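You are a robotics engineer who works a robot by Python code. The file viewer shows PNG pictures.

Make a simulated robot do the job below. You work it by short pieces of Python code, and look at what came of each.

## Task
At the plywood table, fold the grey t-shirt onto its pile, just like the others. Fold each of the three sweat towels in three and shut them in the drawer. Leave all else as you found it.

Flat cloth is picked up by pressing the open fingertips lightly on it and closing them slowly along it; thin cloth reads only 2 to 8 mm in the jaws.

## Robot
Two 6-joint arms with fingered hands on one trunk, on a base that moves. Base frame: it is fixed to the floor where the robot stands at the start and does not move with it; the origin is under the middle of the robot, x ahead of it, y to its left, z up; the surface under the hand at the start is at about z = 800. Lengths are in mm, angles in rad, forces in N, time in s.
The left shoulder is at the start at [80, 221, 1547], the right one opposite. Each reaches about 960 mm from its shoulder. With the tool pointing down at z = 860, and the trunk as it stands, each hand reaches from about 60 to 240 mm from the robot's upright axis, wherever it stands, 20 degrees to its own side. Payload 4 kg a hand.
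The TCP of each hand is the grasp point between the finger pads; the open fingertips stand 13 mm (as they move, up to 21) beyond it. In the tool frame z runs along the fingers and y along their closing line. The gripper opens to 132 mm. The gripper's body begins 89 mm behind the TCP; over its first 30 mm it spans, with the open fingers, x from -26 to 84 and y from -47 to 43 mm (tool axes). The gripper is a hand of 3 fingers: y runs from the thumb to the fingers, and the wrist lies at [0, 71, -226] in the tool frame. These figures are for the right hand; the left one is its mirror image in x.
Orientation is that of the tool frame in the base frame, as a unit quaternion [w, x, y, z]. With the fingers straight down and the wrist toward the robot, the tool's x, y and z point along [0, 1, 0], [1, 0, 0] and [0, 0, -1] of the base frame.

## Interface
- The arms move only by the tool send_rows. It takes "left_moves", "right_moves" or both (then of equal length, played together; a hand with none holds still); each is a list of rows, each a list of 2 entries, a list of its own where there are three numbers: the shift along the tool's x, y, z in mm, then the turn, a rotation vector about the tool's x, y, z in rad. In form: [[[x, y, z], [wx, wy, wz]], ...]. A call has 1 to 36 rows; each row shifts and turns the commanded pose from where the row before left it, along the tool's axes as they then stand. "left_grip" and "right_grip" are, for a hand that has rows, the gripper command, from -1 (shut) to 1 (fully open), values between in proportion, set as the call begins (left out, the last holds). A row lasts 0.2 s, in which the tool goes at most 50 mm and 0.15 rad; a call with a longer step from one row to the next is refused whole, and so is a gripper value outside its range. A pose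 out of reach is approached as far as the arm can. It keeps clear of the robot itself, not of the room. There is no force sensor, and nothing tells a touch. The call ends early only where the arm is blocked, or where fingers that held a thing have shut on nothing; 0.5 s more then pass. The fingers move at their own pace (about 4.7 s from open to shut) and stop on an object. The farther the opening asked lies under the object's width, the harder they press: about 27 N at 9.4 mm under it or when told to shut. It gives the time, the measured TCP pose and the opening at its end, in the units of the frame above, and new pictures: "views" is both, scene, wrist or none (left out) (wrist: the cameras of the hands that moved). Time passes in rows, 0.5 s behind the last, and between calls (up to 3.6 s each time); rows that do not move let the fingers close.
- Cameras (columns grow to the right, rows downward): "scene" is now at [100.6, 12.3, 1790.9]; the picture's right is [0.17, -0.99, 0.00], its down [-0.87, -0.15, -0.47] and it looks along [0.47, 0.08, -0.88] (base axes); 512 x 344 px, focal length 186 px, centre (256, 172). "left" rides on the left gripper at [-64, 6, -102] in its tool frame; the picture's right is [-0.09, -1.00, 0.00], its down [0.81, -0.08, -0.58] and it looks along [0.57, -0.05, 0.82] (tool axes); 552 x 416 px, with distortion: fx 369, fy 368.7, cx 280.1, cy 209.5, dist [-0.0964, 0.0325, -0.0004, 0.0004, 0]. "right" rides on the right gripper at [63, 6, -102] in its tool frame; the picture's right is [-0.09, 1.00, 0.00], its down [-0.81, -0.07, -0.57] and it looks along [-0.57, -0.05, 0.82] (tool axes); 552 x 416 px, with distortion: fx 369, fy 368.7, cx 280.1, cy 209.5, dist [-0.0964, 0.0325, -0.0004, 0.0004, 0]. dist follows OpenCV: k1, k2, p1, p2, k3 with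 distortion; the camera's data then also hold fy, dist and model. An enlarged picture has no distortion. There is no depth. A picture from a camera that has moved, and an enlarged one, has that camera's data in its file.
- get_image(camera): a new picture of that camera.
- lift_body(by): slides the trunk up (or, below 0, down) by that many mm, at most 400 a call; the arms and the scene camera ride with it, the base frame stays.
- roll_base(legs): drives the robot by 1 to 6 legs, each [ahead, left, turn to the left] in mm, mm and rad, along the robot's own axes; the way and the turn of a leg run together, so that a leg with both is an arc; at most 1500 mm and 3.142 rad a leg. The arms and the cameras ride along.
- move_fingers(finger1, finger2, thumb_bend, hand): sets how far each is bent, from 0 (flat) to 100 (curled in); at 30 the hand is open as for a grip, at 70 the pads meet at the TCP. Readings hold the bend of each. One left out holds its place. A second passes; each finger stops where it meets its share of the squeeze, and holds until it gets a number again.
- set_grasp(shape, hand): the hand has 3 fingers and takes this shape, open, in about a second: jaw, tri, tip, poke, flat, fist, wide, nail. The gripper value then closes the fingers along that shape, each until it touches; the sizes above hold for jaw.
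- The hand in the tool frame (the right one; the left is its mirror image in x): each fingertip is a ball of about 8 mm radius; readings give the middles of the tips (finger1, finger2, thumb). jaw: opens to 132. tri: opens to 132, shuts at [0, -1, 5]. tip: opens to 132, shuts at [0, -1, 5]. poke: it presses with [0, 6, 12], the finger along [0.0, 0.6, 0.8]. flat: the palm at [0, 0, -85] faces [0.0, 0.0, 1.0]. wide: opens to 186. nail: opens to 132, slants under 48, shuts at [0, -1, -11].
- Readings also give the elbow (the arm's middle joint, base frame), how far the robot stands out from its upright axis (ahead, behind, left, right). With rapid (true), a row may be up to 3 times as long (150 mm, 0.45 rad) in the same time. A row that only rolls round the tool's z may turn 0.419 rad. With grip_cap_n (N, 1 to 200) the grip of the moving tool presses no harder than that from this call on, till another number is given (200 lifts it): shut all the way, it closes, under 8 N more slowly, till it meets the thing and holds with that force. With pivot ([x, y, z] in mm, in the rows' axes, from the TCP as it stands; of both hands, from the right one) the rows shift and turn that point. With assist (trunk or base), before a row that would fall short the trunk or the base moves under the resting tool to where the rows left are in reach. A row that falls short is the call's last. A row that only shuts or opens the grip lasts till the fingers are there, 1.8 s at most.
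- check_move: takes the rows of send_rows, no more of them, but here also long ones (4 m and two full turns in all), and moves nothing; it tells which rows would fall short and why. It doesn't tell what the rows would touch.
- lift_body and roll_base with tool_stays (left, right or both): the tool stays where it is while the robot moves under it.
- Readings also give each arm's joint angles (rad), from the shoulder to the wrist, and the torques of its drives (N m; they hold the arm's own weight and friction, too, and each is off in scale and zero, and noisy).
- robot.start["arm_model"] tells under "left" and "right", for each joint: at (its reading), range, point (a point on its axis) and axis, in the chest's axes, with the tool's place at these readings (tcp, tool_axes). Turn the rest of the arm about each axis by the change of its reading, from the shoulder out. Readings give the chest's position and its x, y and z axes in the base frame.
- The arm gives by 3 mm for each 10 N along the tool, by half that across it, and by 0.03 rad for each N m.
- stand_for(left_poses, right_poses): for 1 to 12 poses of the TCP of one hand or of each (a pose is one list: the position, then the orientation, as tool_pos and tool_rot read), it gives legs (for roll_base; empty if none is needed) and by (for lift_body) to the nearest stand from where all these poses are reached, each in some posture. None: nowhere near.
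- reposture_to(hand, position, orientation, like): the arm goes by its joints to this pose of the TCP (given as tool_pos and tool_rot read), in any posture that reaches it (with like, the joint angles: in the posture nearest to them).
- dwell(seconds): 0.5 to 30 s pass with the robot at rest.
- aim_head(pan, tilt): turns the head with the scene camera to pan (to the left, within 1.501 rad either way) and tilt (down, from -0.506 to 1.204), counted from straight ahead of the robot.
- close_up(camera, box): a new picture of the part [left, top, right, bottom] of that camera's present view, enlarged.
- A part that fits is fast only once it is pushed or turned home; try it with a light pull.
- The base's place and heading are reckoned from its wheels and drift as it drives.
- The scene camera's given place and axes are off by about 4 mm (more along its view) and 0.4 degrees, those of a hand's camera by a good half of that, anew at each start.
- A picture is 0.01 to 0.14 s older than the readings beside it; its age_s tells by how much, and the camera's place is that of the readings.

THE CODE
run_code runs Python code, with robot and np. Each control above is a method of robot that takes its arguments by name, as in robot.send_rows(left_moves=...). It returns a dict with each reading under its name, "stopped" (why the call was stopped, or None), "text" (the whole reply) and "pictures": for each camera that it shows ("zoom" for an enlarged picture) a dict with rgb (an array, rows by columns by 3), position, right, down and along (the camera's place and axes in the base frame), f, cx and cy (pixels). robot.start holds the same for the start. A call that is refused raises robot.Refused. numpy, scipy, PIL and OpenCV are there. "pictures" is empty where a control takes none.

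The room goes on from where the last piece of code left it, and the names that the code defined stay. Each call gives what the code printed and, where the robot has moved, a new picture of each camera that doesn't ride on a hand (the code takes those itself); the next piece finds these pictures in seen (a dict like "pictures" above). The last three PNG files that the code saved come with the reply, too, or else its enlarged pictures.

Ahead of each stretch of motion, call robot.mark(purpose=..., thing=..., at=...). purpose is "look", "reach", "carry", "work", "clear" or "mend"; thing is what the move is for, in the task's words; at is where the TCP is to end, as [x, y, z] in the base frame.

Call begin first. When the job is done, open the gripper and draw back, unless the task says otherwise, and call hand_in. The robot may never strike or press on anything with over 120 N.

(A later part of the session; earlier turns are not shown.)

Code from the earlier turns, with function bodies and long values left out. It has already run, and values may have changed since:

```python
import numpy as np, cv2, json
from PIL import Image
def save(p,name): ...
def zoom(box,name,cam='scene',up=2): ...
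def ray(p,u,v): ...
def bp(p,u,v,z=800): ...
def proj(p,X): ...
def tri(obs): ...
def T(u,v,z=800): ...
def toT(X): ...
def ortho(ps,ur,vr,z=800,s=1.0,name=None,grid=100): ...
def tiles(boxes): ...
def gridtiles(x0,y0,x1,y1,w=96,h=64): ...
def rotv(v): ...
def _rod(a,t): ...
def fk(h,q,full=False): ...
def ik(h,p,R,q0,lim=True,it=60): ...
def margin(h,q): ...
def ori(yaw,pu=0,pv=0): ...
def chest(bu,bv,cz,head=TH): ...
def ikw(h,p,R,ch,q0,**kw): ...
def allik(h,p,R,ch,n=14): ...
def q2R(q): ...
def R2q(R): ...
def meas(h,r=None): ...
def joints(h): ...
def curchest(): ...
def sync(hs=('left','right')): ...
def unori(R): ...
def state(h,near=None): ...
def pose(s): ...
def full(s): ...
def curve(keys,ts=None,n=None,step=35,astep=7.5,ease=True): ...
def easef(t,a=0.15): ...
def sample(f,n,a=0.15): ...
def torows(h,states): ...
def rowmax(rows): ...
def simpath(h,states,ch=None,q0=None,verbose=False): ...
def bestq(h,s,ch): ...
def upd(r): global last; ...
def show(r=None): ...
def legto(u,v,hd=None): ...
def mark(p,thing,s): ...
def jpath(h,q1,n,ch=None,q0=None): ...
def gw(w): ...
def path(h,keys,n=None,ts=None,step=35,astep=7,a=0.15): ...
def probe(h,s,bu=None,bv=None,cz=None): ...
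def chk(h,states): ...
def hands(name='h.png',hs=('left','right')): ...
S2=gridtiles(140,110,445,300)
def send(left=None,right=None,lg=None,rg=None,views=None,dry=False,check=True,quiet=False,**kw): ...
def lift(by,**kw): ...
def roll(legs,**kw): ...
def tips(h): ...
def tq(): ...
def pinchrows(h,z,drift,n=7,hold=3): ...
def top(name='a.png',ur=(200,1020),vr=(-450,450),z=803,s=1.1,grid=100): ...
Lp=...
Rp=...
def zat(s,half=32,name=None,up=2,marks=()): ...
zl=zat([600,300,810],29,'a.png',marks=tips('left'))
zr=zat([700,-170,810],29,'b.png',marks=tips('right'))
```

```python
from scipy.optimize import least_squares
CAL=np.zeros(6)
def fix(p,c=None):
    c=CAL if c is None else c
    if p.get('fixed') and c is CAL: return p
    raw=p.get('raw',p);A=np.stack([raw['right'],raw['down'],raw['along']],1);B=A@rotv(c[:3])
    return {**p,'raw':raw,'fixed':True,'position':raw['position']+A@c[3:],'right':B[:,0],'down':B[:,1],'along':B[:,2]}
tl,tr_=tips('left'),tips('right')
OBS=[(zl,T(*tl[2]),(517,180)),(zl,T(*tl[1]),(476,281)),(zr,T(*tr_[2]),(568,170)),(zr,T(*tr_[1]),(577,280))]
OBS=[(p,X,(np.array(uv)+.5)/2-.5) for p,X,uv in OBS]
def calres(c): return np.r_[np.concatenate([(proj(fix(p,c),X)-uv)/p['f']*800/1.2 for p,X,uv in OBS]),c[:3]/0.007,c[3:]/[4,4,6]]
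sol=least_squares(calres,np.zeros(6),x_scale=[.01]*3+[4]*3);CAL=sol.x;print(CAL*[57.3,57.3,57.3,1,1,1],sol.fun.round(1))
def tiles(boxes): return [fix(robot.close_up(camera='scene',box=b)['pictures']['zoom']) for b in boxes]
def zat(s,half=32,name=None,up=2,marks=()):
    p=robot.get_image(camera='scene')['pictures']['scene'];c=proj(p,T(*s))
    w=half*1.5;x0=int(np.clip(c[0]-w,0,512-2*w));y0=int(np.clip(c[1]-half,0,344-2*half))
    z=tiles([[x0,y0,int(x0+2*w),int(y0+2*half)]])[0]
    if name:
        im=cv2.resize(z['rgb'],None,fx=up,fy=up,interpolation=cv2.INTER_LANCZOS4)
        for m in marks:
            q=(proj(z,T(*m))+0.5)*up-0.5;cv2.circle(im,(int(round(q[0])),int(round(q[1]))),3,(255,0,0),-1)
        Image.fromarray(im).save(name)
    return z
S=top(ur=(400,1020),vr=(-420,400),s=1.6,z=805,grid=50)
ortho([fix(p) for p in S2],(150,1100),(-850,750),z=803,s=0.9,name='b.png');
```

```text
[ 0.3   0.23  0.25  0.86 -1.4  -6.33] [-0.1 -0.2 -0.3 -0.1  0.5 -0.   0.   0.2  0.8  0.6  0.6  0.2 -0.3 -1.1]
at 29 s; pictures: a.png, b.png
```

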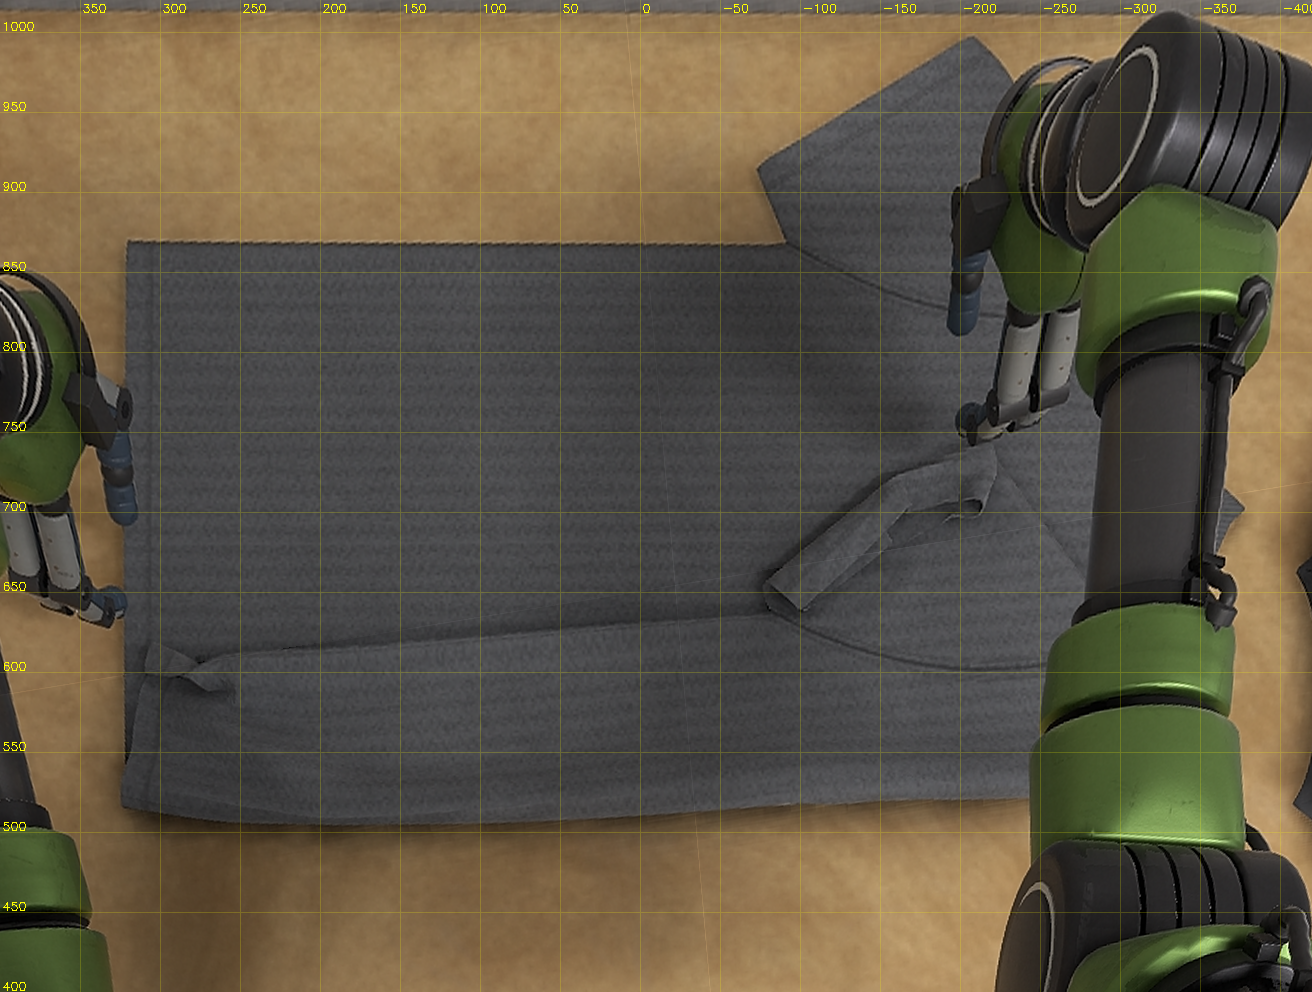

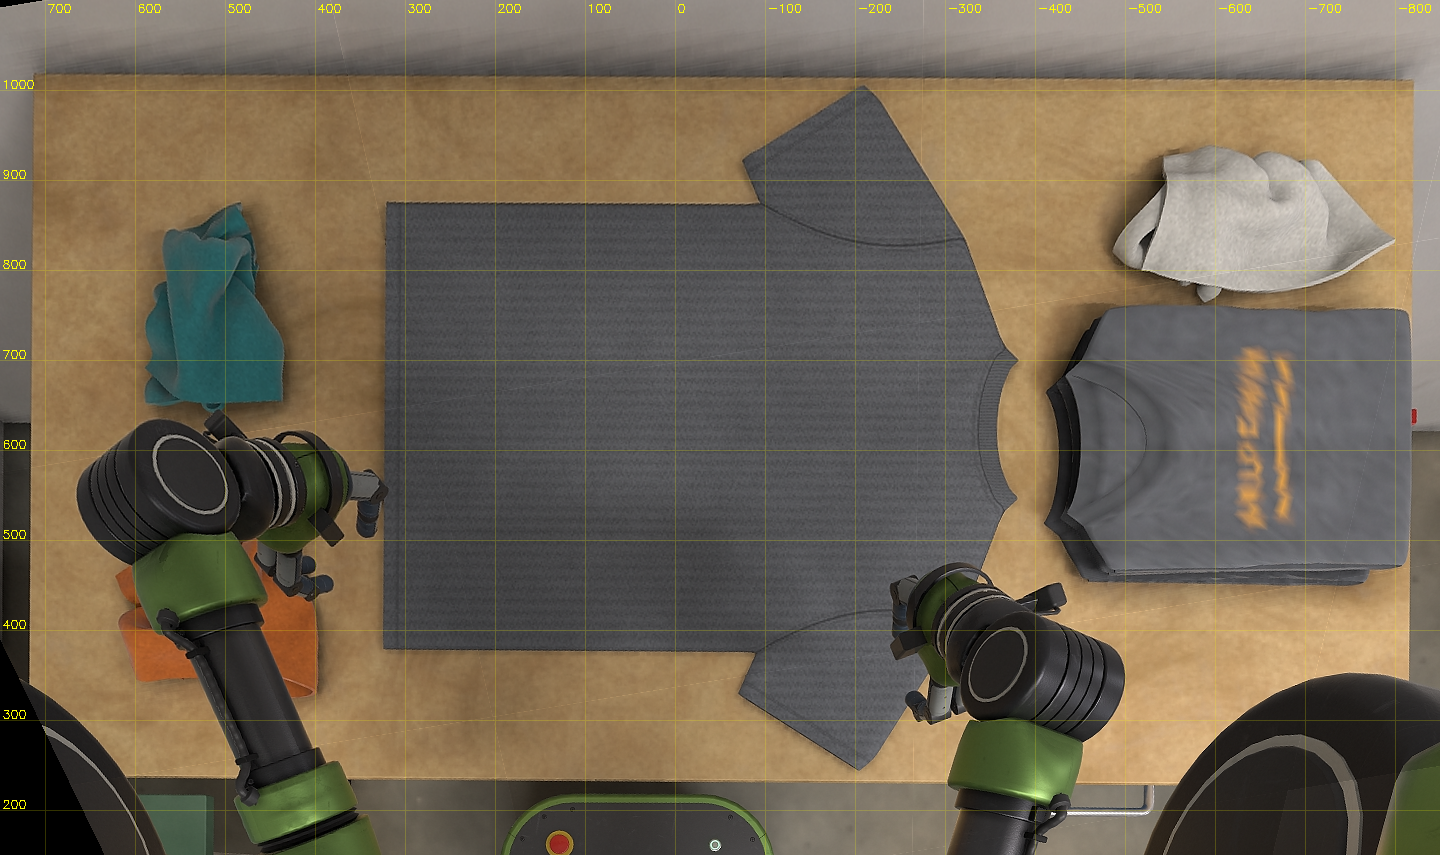

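```python
mark('mend','grey t-shirt',[712,-192,820])
Lp=path('left',[[598,292,845,166,-2],[590,288,821,168,-3]],n=7)
Rp=path('right',[[718,-192,848,-162,2],[712,-192,821,-162,0]],n=7)
send(Lp,Rp,lg=36,rg=50);tq()
H9=hands()
```

```text
left T [589.4 287.1 819.6 167.8  -3.4  -0.3] err [-0.6 -0.9 -1.4] w 35.8 q [ 0.1   0.11  1.61  0.22 -1.11  2.8 ]
right T [ 713.  -191.9  820.6 -162.     0.2   -0.2] err [ 1.   0.1 -0.4] w 50.3 q [ 0.06  0.43  1.16  0.29 -0.94  2.67]
base [30. 37.] -0.008 cz 1405.2 t 30.7 stopped None
   tq [1.17, 10.13, 1.03, 8.1, 0.59, 0.57, -0.48] [0.02, 15.71, -1.0, 7.27, 0.2, 0.55, -0.17] 
   tipz [815.85 816.19 813.76] [815.47 815.79 816.87] [59.0, 59.0, 59.0] [55.0, 55.0, 54.0]
at 31 s; pictures: scene, h.png
```

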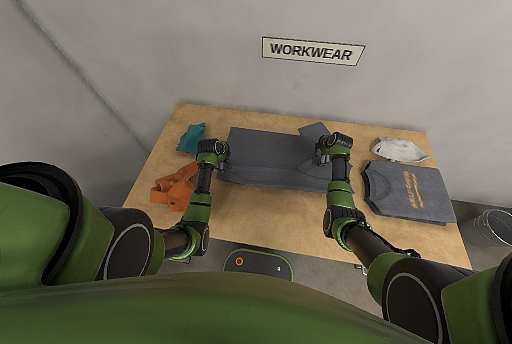

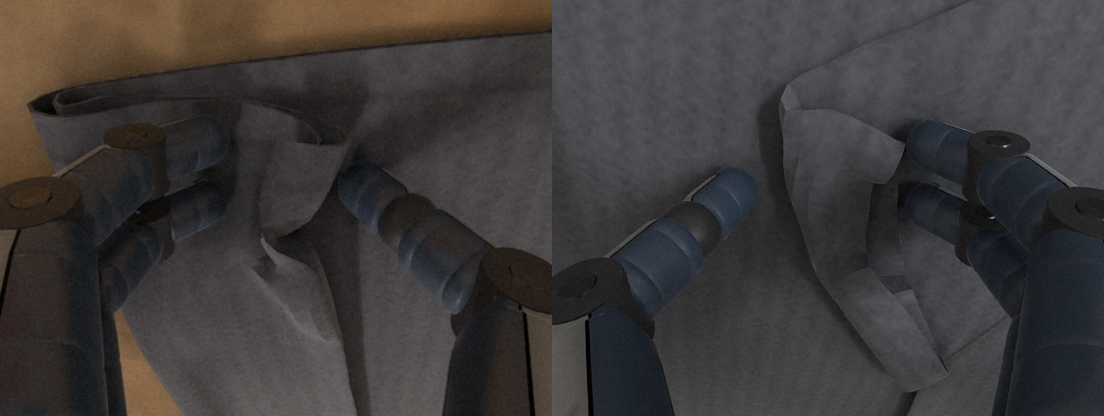

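```python
send(pinchrows('left',819.5,6,n=6),pinchrows('right',819.5,4,n=6),lg=0,rg=0);tq()
Lp=path('left',[[572,288,843,168,0]],n=5);Rp=path('right',[[675,-192,860,-162,0]],n=5)
send(Lp,Rp)
H10=hands();S=top()
```

```text
left T [595.5 285.7 819.6 167.8  -3.4  -0.3] err [-0.4 -1.1  0.1] w 0.0 q [ 0.1   0.13  1.59  0.22 -1.11  2.8 ]
right T [ 715.9 -191.   820.1 -162.     0.2   -0.3] err [ 0.1 -0.2  0.6] w 0.0 q [ 0.06  0.44  1.14  0.29 -0.93  2.67]
base [30. 37.] -0.008 cz 1405.2 t 33.1 stopped None
   tq [0.43, 9.78, 1.15, 7.9, 0.41, 0.6, -0.43] [0.03, 15.0, -0.55, 6.88, 0.16, 0.61, -0.2] 
   tipz [813.17 813.81 813.87] [813.37 813.41 813.91] [70.0, 70.0, 70.0] [70.0, 70.0, 70.0]
left T [572.1 287.1 842.2 167.8  -0.5  -0.5] err [ 0.1 -0.9 -0.8] w 0.0 q [ 0.11  0.04  1.75  0.23 -1.13  2.8 ]
right T [ 675.8 -192.1  859.5 -162.     0.3   -0.2] err [ 0.8 -0.1 -0.5] w 0.0 q [ 0.06  0.32  1.44  0.27 -1.1   2.72]
base [30. 37.] -0.008 cz 1405.2 t 34.7 stopped None
at 35 s; pictures: scene, h.png, a.png
```

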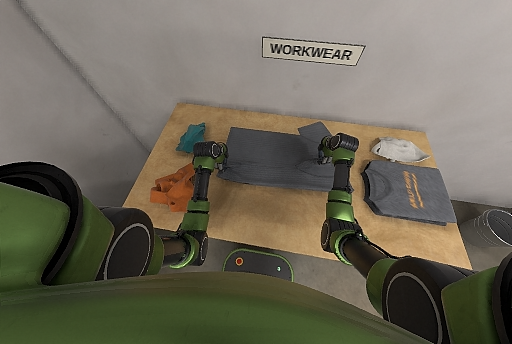

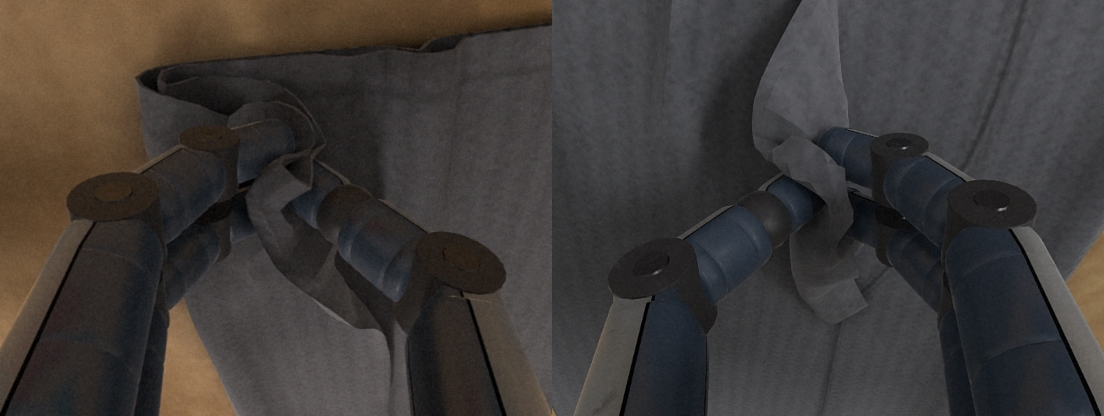

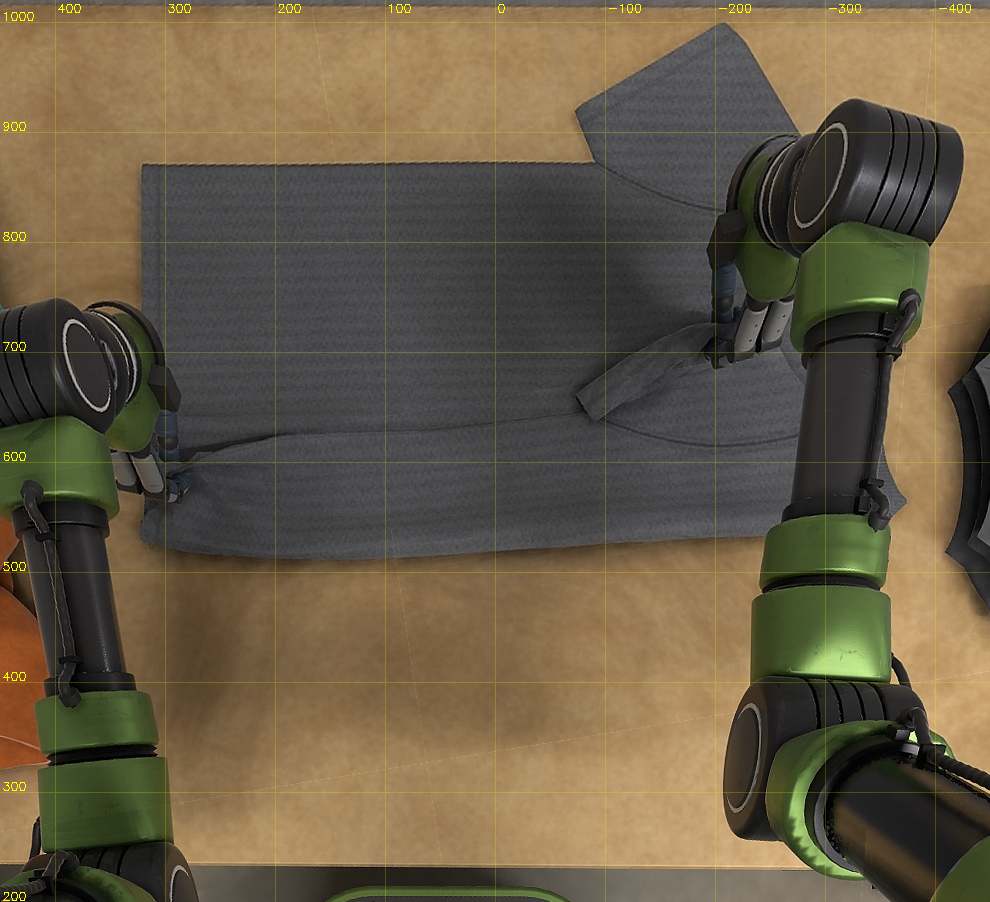

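```python
Lp=path('left',[[520,291,897,166],[480,293,895,164],[455,294,885,162]],n=14,ts=[0,2,3,4])
Rp=path('right',[[550,-192,975,-163],[480,-192,985,-165],[430,-192,962,-167]],n=14,ts=[0,2,3,4])
send(Lp,Rp)
H10=hands();S=top()
```

```text
left T [455.2 293.6 884.8 161.9  -0.3  -0.4] err [ 0.2 -0.4 -0.2] w 0.0 q [ 0.2  -0.24  2.15  0.34 -1.3   2.64]
right T [ 430.7 -192.1  961.6 -166.8   -0.2   -0. ] err [ 0.7 -0.1 -0.4] w 0.0 q [ 0.11 -0.25  2.4   0.22 -1.48  2.86]
base [30. 37.] -0.006 cz 1405.2 t 38.2 stopped None
at 38 s; pictures: scene, h.png, a.png
```

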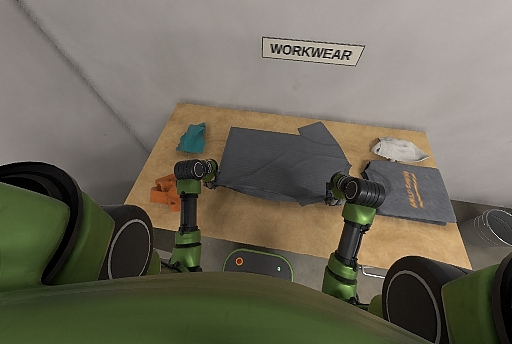

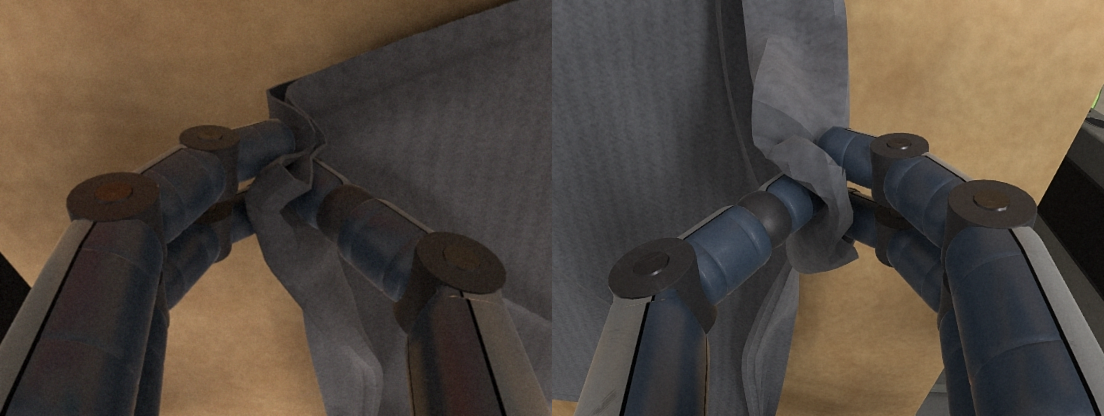

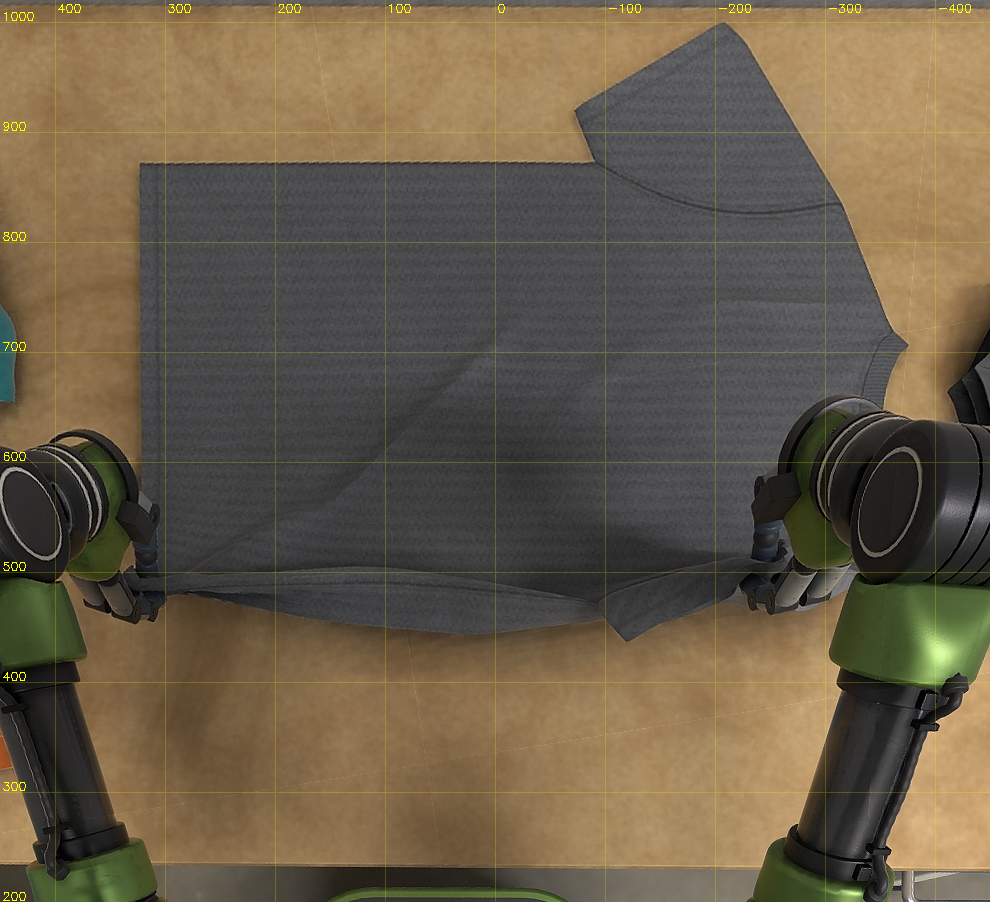

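```python
Lp=path('left',[[485,294,880,164],[520,294,854,166,-8],[548,294,830,166,-14]],n=14,ts=[0,1.3,2.6,4])
Rp=path('right',[[490,-192,962,-165],[565,-192,895,-163,-8],[628,-192,838,-162,-14]],n=14,ts=[0,1.3,2.6,4])
send(Lp,Rp)
H10=hands();S=top(z=808)
```

```text
left T [547.5 293.2 829.4 166.  -13.9  -0.2] err [-0.5 -0.8 -0.6] w 0.0 q [ 0.12  0.12  1.65  0.22 -1.35  2.8 ]
right T [ 628.7 -191.4  837.7 -162.1  -14.    -0.1] err [ 0.7  0.6 -0.3] w 0.0 q [ 0.06  0.34  1.36  0.23 -1.29  2.77]
base [30. 37.] -0.008 cz 1405.2 t 41.7 stopped None
at 42 s; pictures: scene, h.png, a.png
```

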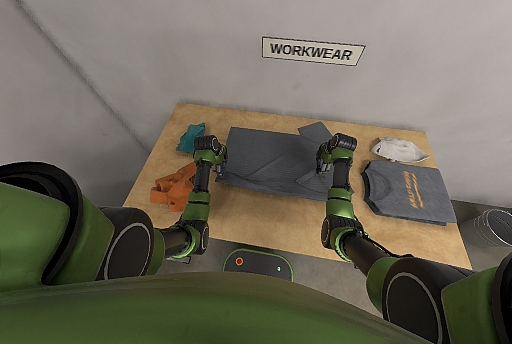

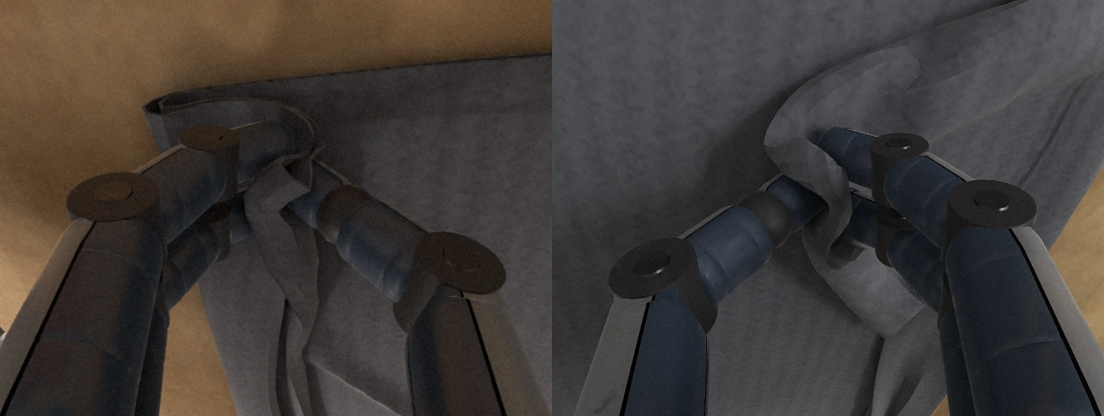

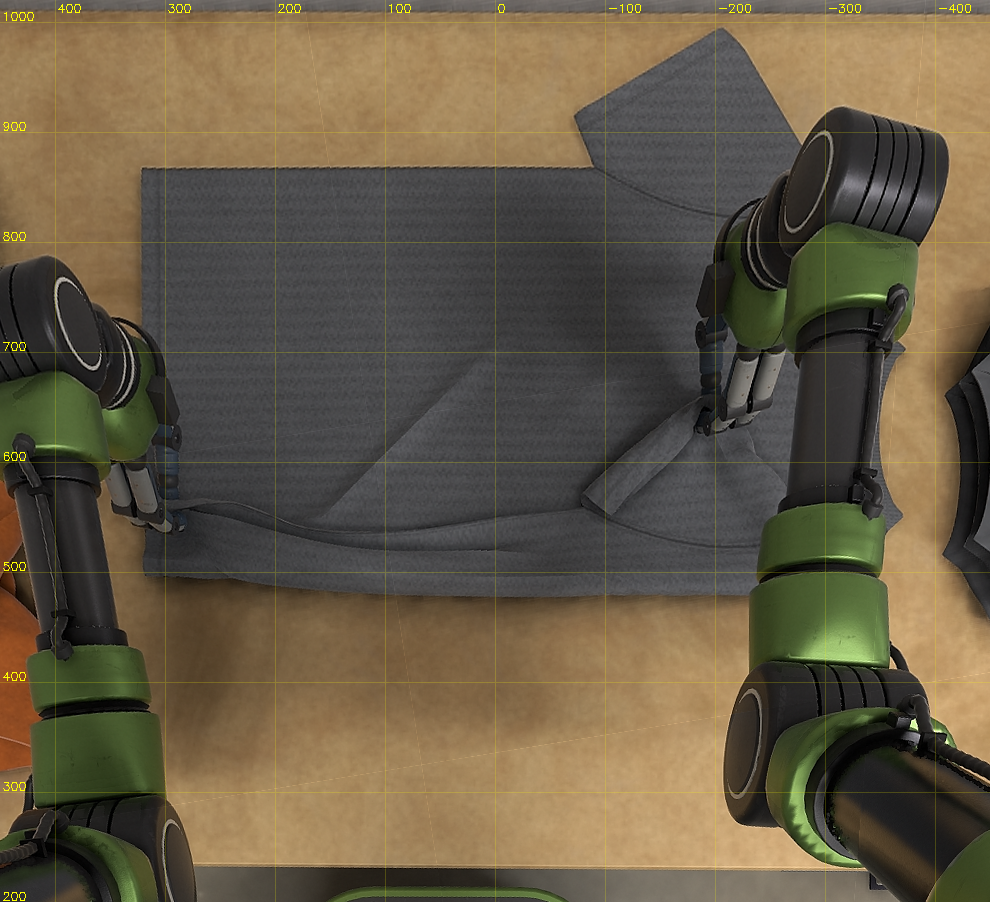

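```python
mark('work','grey t-shirt',[654,-200,830])
Lp=path('left',[[554,301,828,166,-14]],n=5)
Rp=path('right',[[655,-201,832,-162,-14]],n=5)
send(Lp,Rp)
H10=hands();S=top(z=808)
```

```text
left T [553.6 299.8 827.2 166.  -13.9  -0.2] err [-0.4 -1.2 -0.8] w 0.0 q [ 0.14  0.14  1.62  0.22 -1.34  2.78]
right T [ 655.4 -200.   831.  -162.1  -14.    -0.1] err [ 0.4  1.  -1. ] w 0.0 q [ 0.07  0.43  1.22  0.24 -1.24  2.75]
base [30. 37.] -0.008 cz 1405.2 t 43.1 stopped None
at 43 s; pictures: scene, h.png, a.png
```

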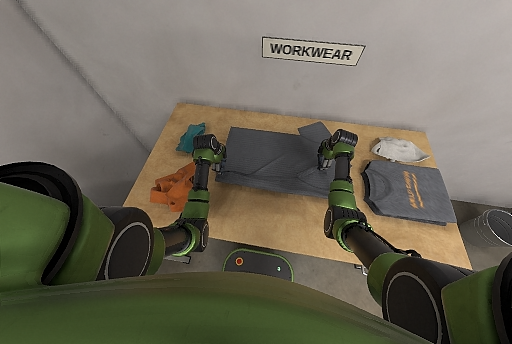

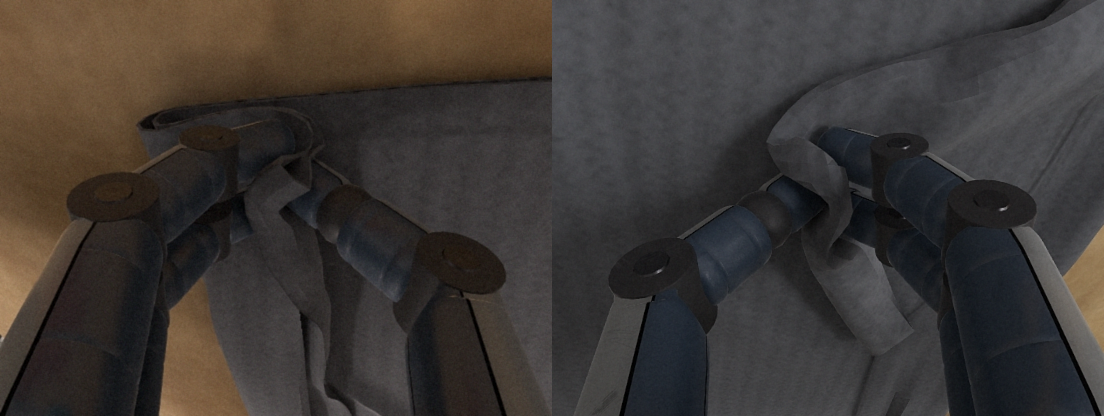

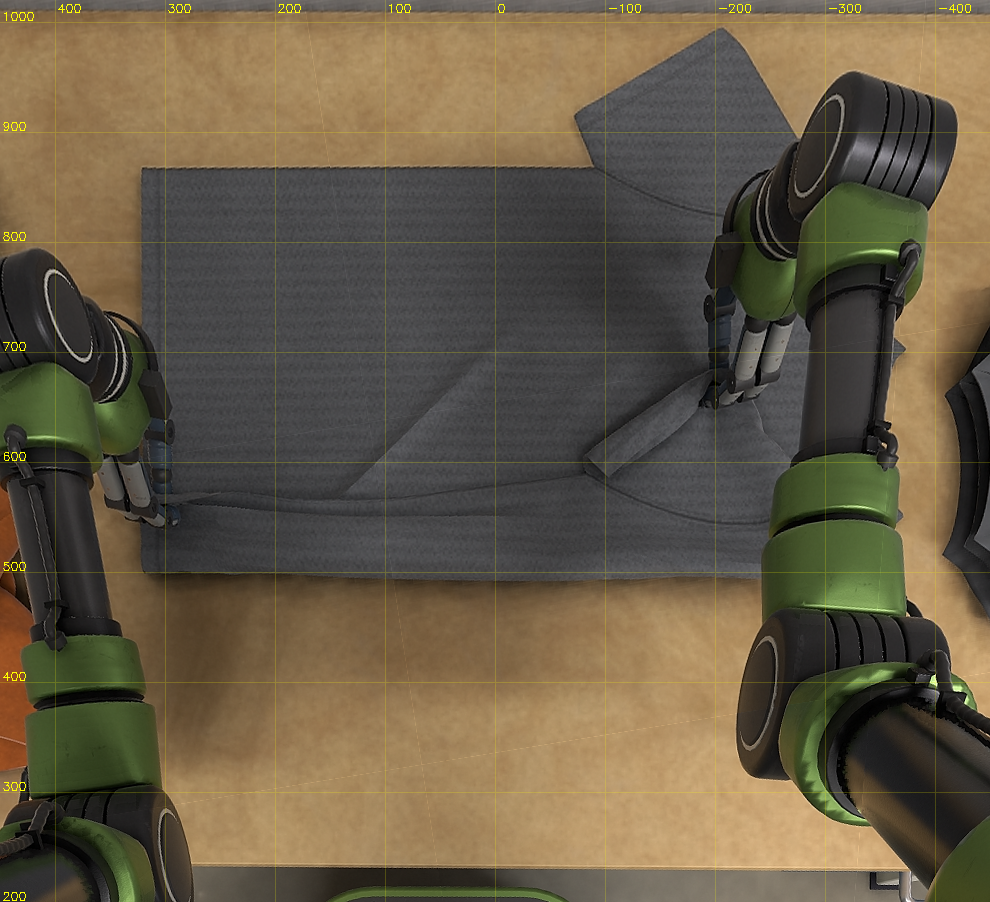

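```python
mark('clear','grey t-shirt',[670,-200,880])
Lp=list(path('left',[[556,301,830,166,-10]],n=4))+[full([560,301,840,166,-8]),full([566,301,858,166,-6]),full([575,301,880,166,-4])]
Rp=list(path('right',[[657,-201,834,-162,-10]],n=4))+[full([661,-201,845,-162,-8]),full([667,-201,863,-162,-6]),full([676,-201,885,-162,-4])]
send(Lp,Rp,lg=34,rg=38)
H11=hands()
ch=chest(118,37,1275)
for h,s in (('left',[843,296,815,166]),('right',[935,-205,815,-163]),('right',[945,-205,815,-163])):
    print(h,ikw(h,*pose(full(s)),ch,joints(h)))
```

```text
left T [574.5 300.6 878.5 166.   -4.4  -0.4] err [-0.5 -0.4 -1.5] w 35.6 q [ 0.14  0.11  1.79  0.25 -1.32  2.77]
right T [ 676.6 -200.5  884.1 -162.    -4.1    0.1] err [ 0.6  0.5 -0.9] w 38.2 q [ 0.08  0.38  1.44  0.26 -1.23  2.74]
base [30. 37.] -0.008 cz 1405.1 t 45.2 stopped None
left (array([ 0.1 ,  0.6 ,  1.23,  0.24, -1.17,  2.78]), np.float64(0.00013423461206289833))
right (array([ 0.06,  1.01,  0.46,  0.31, -0.84,  2.65]), np.float64(7.941499626436194e-05))
right (array([ 0.06,  1.17,  0.13,  0.36, -0.67,  2.58]), np.float64(0.012993969116098188))
at 45 s; pictures: scene, h.png
```

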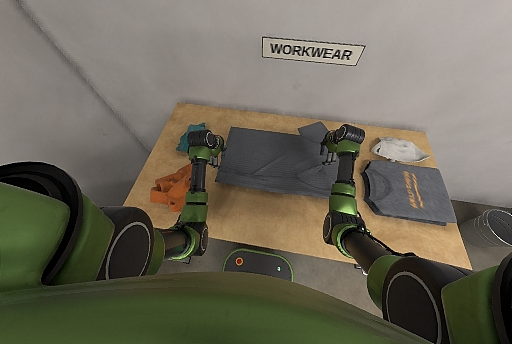

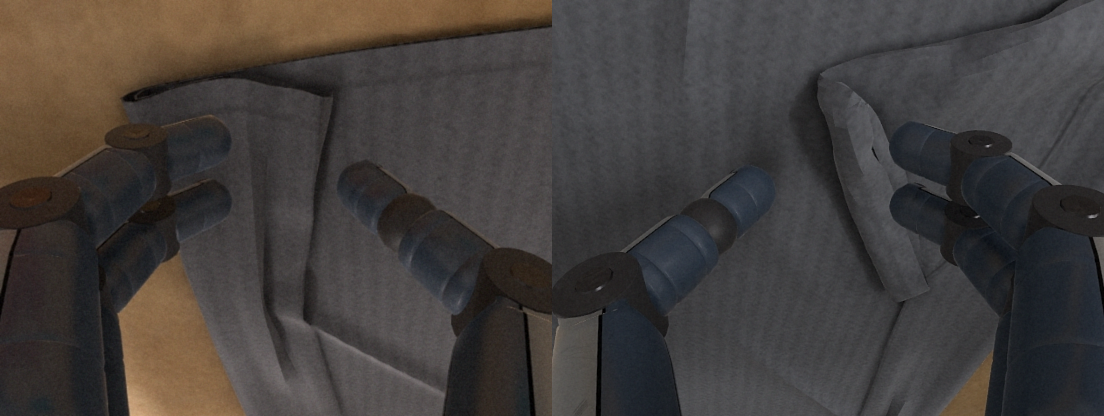

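```python
mark('reach','grey t-shirt',[932,-205,815])
Lp=path('left',[[660,298,955,166,0],[755,296,985,166,0]],n=10);Rp=path('right',[[755,-203,958,-162,0],[842,-205,985,-163,0]],n=10)
send(Lp,Rp,lg=34,rg=44)
roll([legto(116,37)])
lift(-130)
H12=hands();S=top(z=805)
```

```text
left T [755.3 295.9 983.7 165.9  -0.4  -0.1] err [ 0.3 -0.1 -1.3] w 35.4 q [ 0.09  0.6   1.35  0.22 -1.3   2.82]
right T [ 842.6 -204.2  984.4 -162.9   -0.1    0.1] err [ 0.6  0.8 -0.6] w 43.7 q [ 0.07  0.9   0.81  0.27 -1.06  2.72]
base [30. 37.] -0.008 cz 1405.2 t 48.3 stopped None
left T [840.2 299.5 983.9 166.2  -0.4  -0.1] err [0. 0. 0.] w 35.4 q [ 0.09  0.6   1.35  0.22 -1.3   2.82]
right T [ 930.  -200.4  984.9 -162.6   -0.1    0.1] err [0. 0. 0.] w 43.7 q [ 0.07  0.91  0.81  0.27 -1.06  2.72]
base [116.  40.] 0.003 cz 1405.2 t 50.5 stopped None
left T [841.  299.7 854.5 166.2  -0.4  -0.1] err [0. 0. 0.] w 35.4 q [ 0.09  0.6   1.36  0.22 -1.3   2.82]
right T [ 930.5 -200.1  855.1 -162.6    0.     0. ] err [0. 0. 0.] w 43.7 q [ 0.07  0.9   0.81  0.27 -1.06  2.72]
base [116.  40.] 0.003 cz 1275.4 t 52.5 stopped None
at 53 s; pictures: scene, h.png, a.png
```

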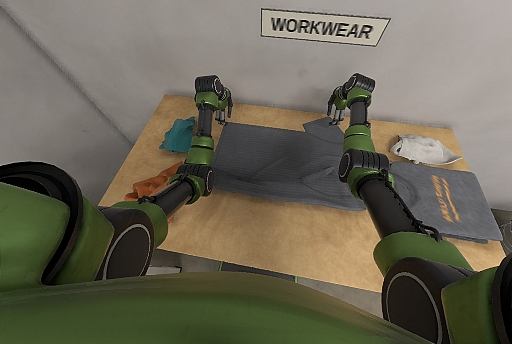

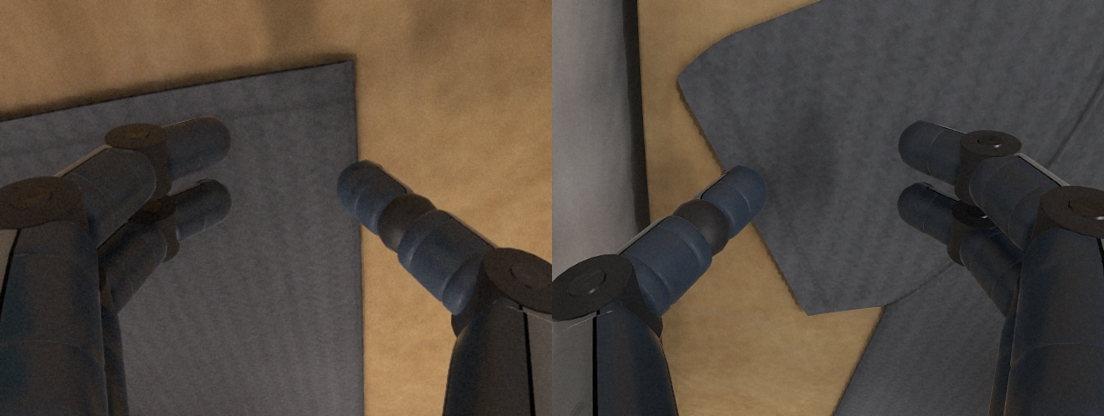

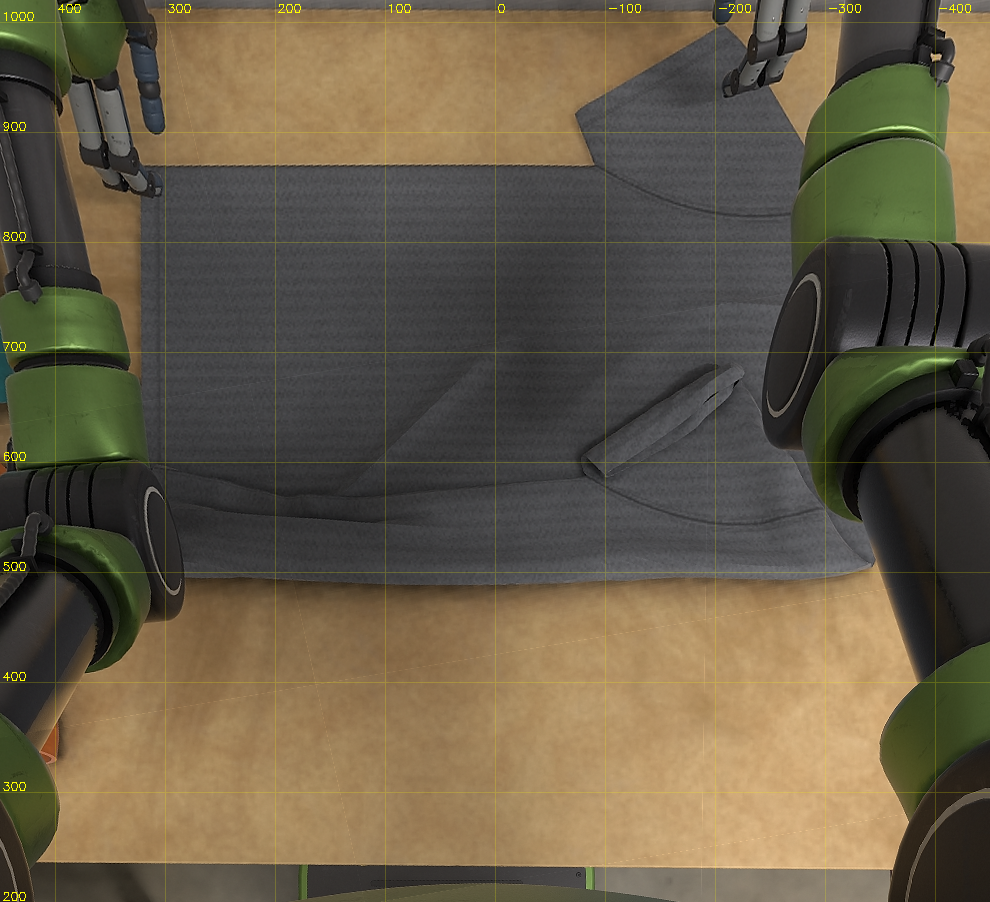

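```python
print(toT(bp(H12['left'],353,61,803.5)),toT(bp(H12['right'],126,78,803.5)))
send(path('left',[[838,296,815,166]],n=5),path('right',[[937,-203,815,-163]],n=5));tq()
print(tips('left'),tips('right'))
H13=hands()
```

```text
[874.34 323.87 803.5 ] [ 997.72 -208.89  803.5 ]
left T [837.3 296.  815.4 166.2   0.    0. ] err [-0.7  0.   0.4] w 35.3 q [ 0.09  0.56  1.3   0.23 -1.2   2.8 ]
right T [ 937.6 -203.2  816.3 -163.    -0.2    0.1] err [ 0.6 -0.2  1.3] w 44.0 q [ 0.07  0.97  0.56  0.3  -0.89  2.67]
base [116.  40.] 0.003 cz 1275.7 t 54.1 stopped None
   tq [0.17, 16.4, 1.01, 7.4, 0.38, 0.44, -0.44] [0.64, 20.87, -0.5, 6.59, 0.12, 0.61, -0.21] 
   tipz [810.6 810.  811.5] [811.38 811.84 812.68] [60.0, 60.0, 59.0] [56.0, 57.0, 57.0]
[[815.67 313.36 810.6 ]
 [811.58 290.37 810.  ]
 [862.2  289.8  811.5 ]] [[ 912.57 -223.59  811.38]
 [ 905.13 -200.88  811.84]
 [ 967.31 -193.94  812.68]]
at 54 s; pictures: scene, h.png
```

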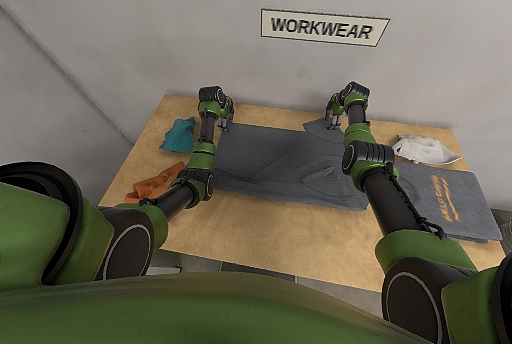

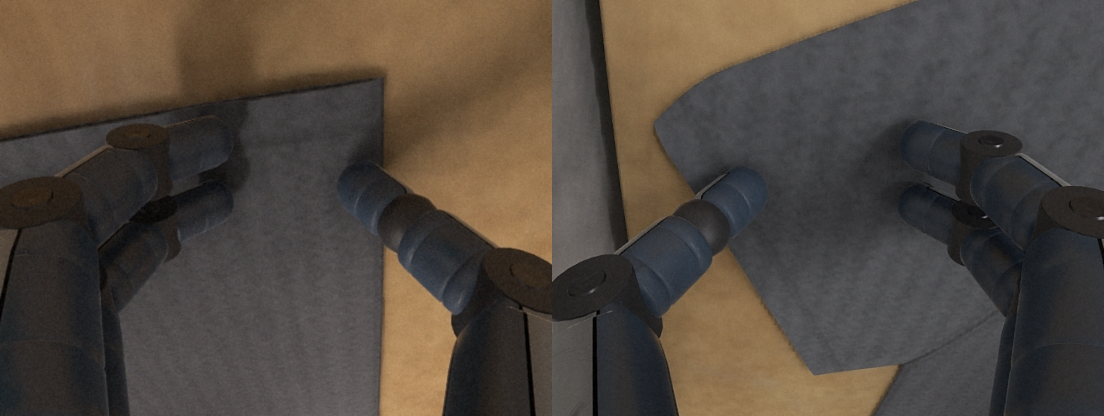

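```python
mark('work','grey t-shirt',[612,-210,835])
send(pinchrows('left',814,-14,n=6),pinchrows('right',814,-17,n=7),lg=0,rg=0,quiet=True)
H13=hands('b.png')
Lp=path('left',[[795,302,850,166],[758,304,880,166,3],[733,305,858,166,8],[714,305,836,166,12]],n=20,ts=[0,1,2,3,4])
Rp=path('right',[[850,-211,895,-163],[758,-212,968,-163,3],[690,-213,905,-163,8],[632,-213,848,-163,12]],n=20,ts=[0,1,2,3,4])
send(Lp,Rp,dry=True);send(Lp,Rp)
H13=hands();S=top(z=808)
```

```text
left 20 rows max [13.05  0.02] {'q': array([ 0.15,  0.15,  1.93,  0.29, -1.22,  2.75]), 'margin': array([1.72, 1.3 , 0.64, 2.57, 0.57, 0.17]), 'err': np.float64(0.0002), 'elbow': 910, 'dq': np.float64(0.06)}
right 20 rows max [31.98  0.02] {'q': array([ 0.16, -0.05,  2.2 ,  0.32, -1.3 ,  2.72]), 'margin': array([1.7 , 1.1 , 0.37, 2.54, 0.35, 0.15]), 'err': np.float64(0.0003), 'elbow': 899, 'dq': np.float64(0.15)}
every row is in reach
left T [713.7 305.  835.8 166.2  11.9   0.2] err [-0.3  0.  -0.2] w 0.0 q [ 0.14  0.14  1.94  0.28 -1.22  2.76]
right T [ 631.4 -213.   847.9 -163.1   11.9    0.2] err [-0.6 -0.  -0.1] w 0.0 q [ 0.17 -0.06  2.21  0.33 -1.31  2.72]
base [116.  40.] 0.003 cz 1275.6 t 61.2 stopped None
at 62 s; pictures: scene, b.png, h.png, a.png
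```

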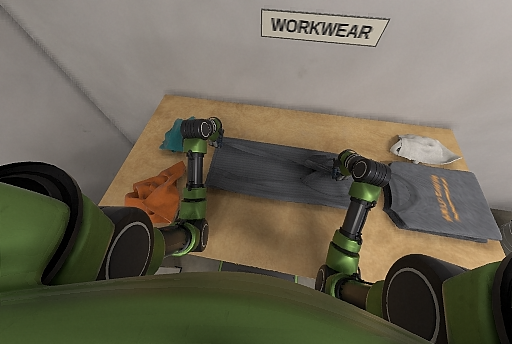

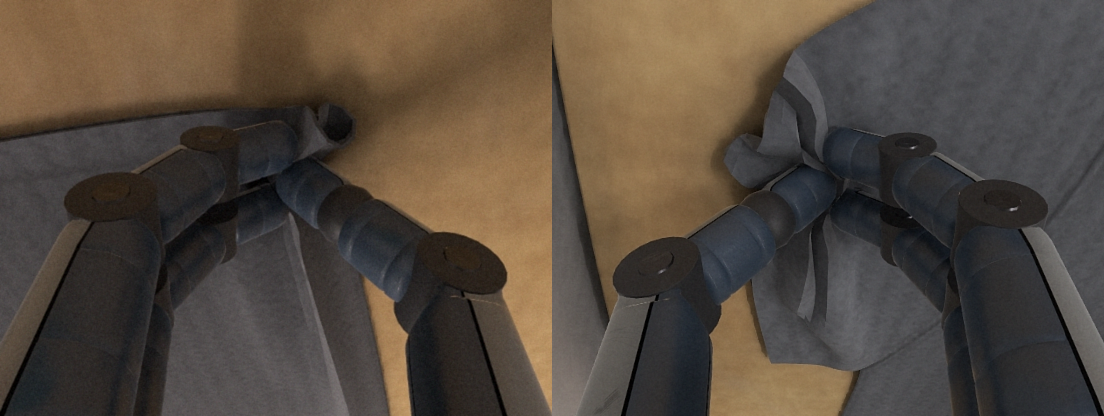

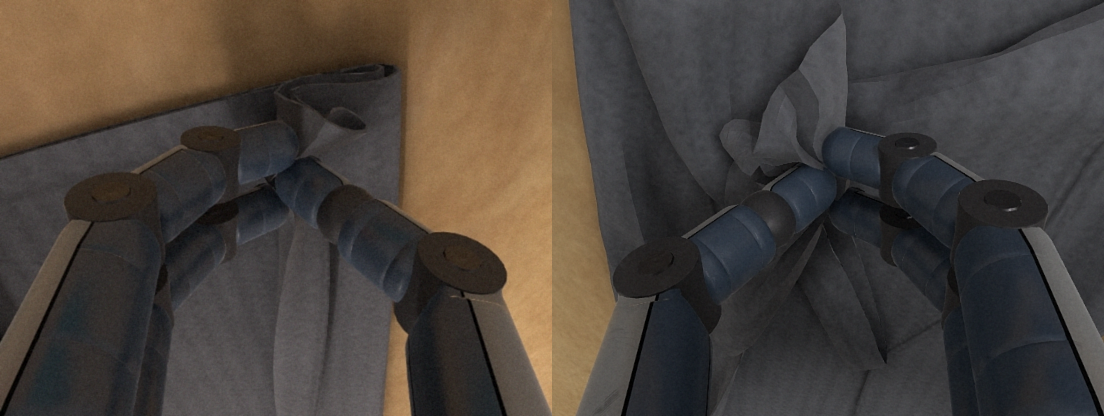

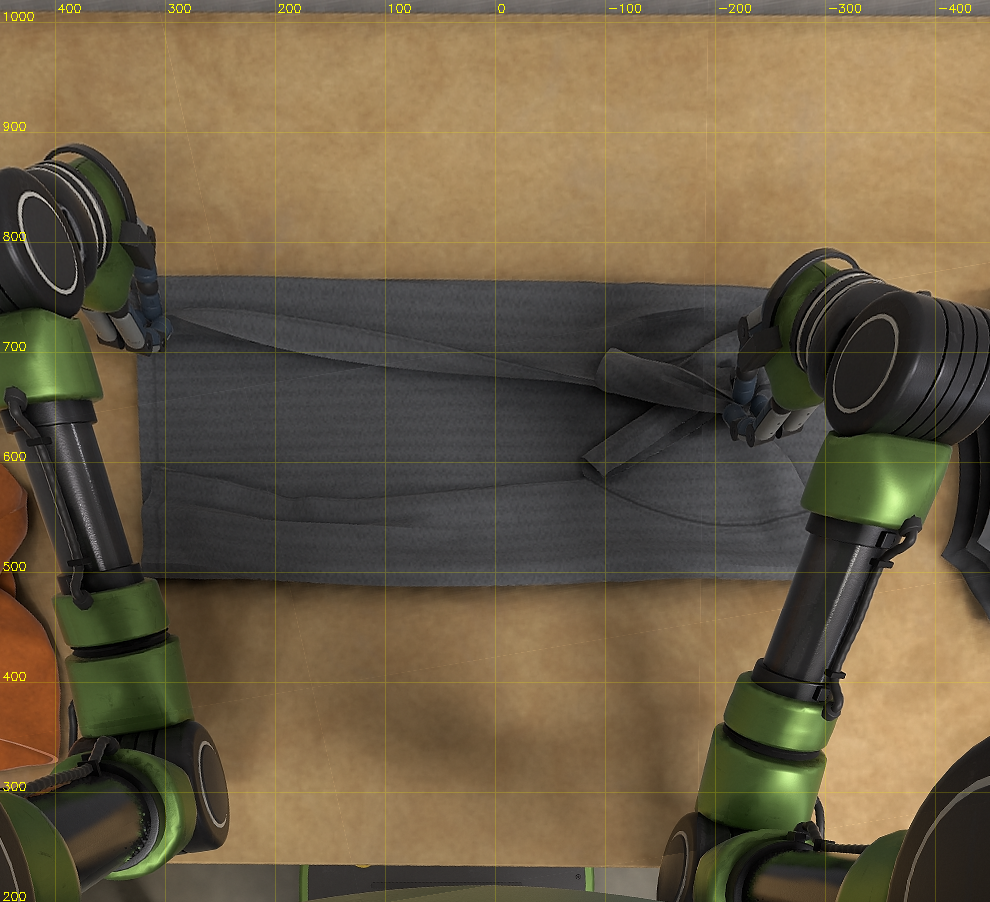

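```python
Lp=path('left',[[692,307,827,166,14]],n=4);Rp=path('right',[[616,-214,834,-163,14]],n=4)
send(Lp,Rp,quiet=True)
mark('clear','grey t-shirt',[598,-214,900])
Lp=[[692,307,828,166,13],[692,307,829,166,12],[691,307,830,166,11],[690,307,832,166,10],[686,307,842,166,8],[680,306,862,166,6],[672,305,885,166,4],[668,304,900,166,2]]
Rp=[[616,-214,835,-163,13],[616,-214,836,-163,12],[615,-214,837,-163,11],[614,-214,839,-163,10],[610,-214,849,-163,8],[604,-214,866,-163,6],[600,-214,887,-163,4],[598,-214,900,-163,2]]
send(Lp,Rp,lg=38,rg=44)
H14=hands();S=top(z=808)
```

```text
left T [667.3 303.6 899.4 166.1   2.    0.1] err [-0.7 -0.4 -0.6] w 38.5 q [ 0.15  0.22  2.1   0.25 -1.62  2.85]
right T [ 598.3 -214.7  900.  -163.     1.9    0.2] err [ 0.3 -0.7  0. ] w 45.2 q [ 0.17  0.07  2.31  0.3  -1.69  2.82]
base [116.  40.] 0.003 cz 1275.6 t 65.8 stopped None
at 66 s; pictures: scene, h.png, a.png
```

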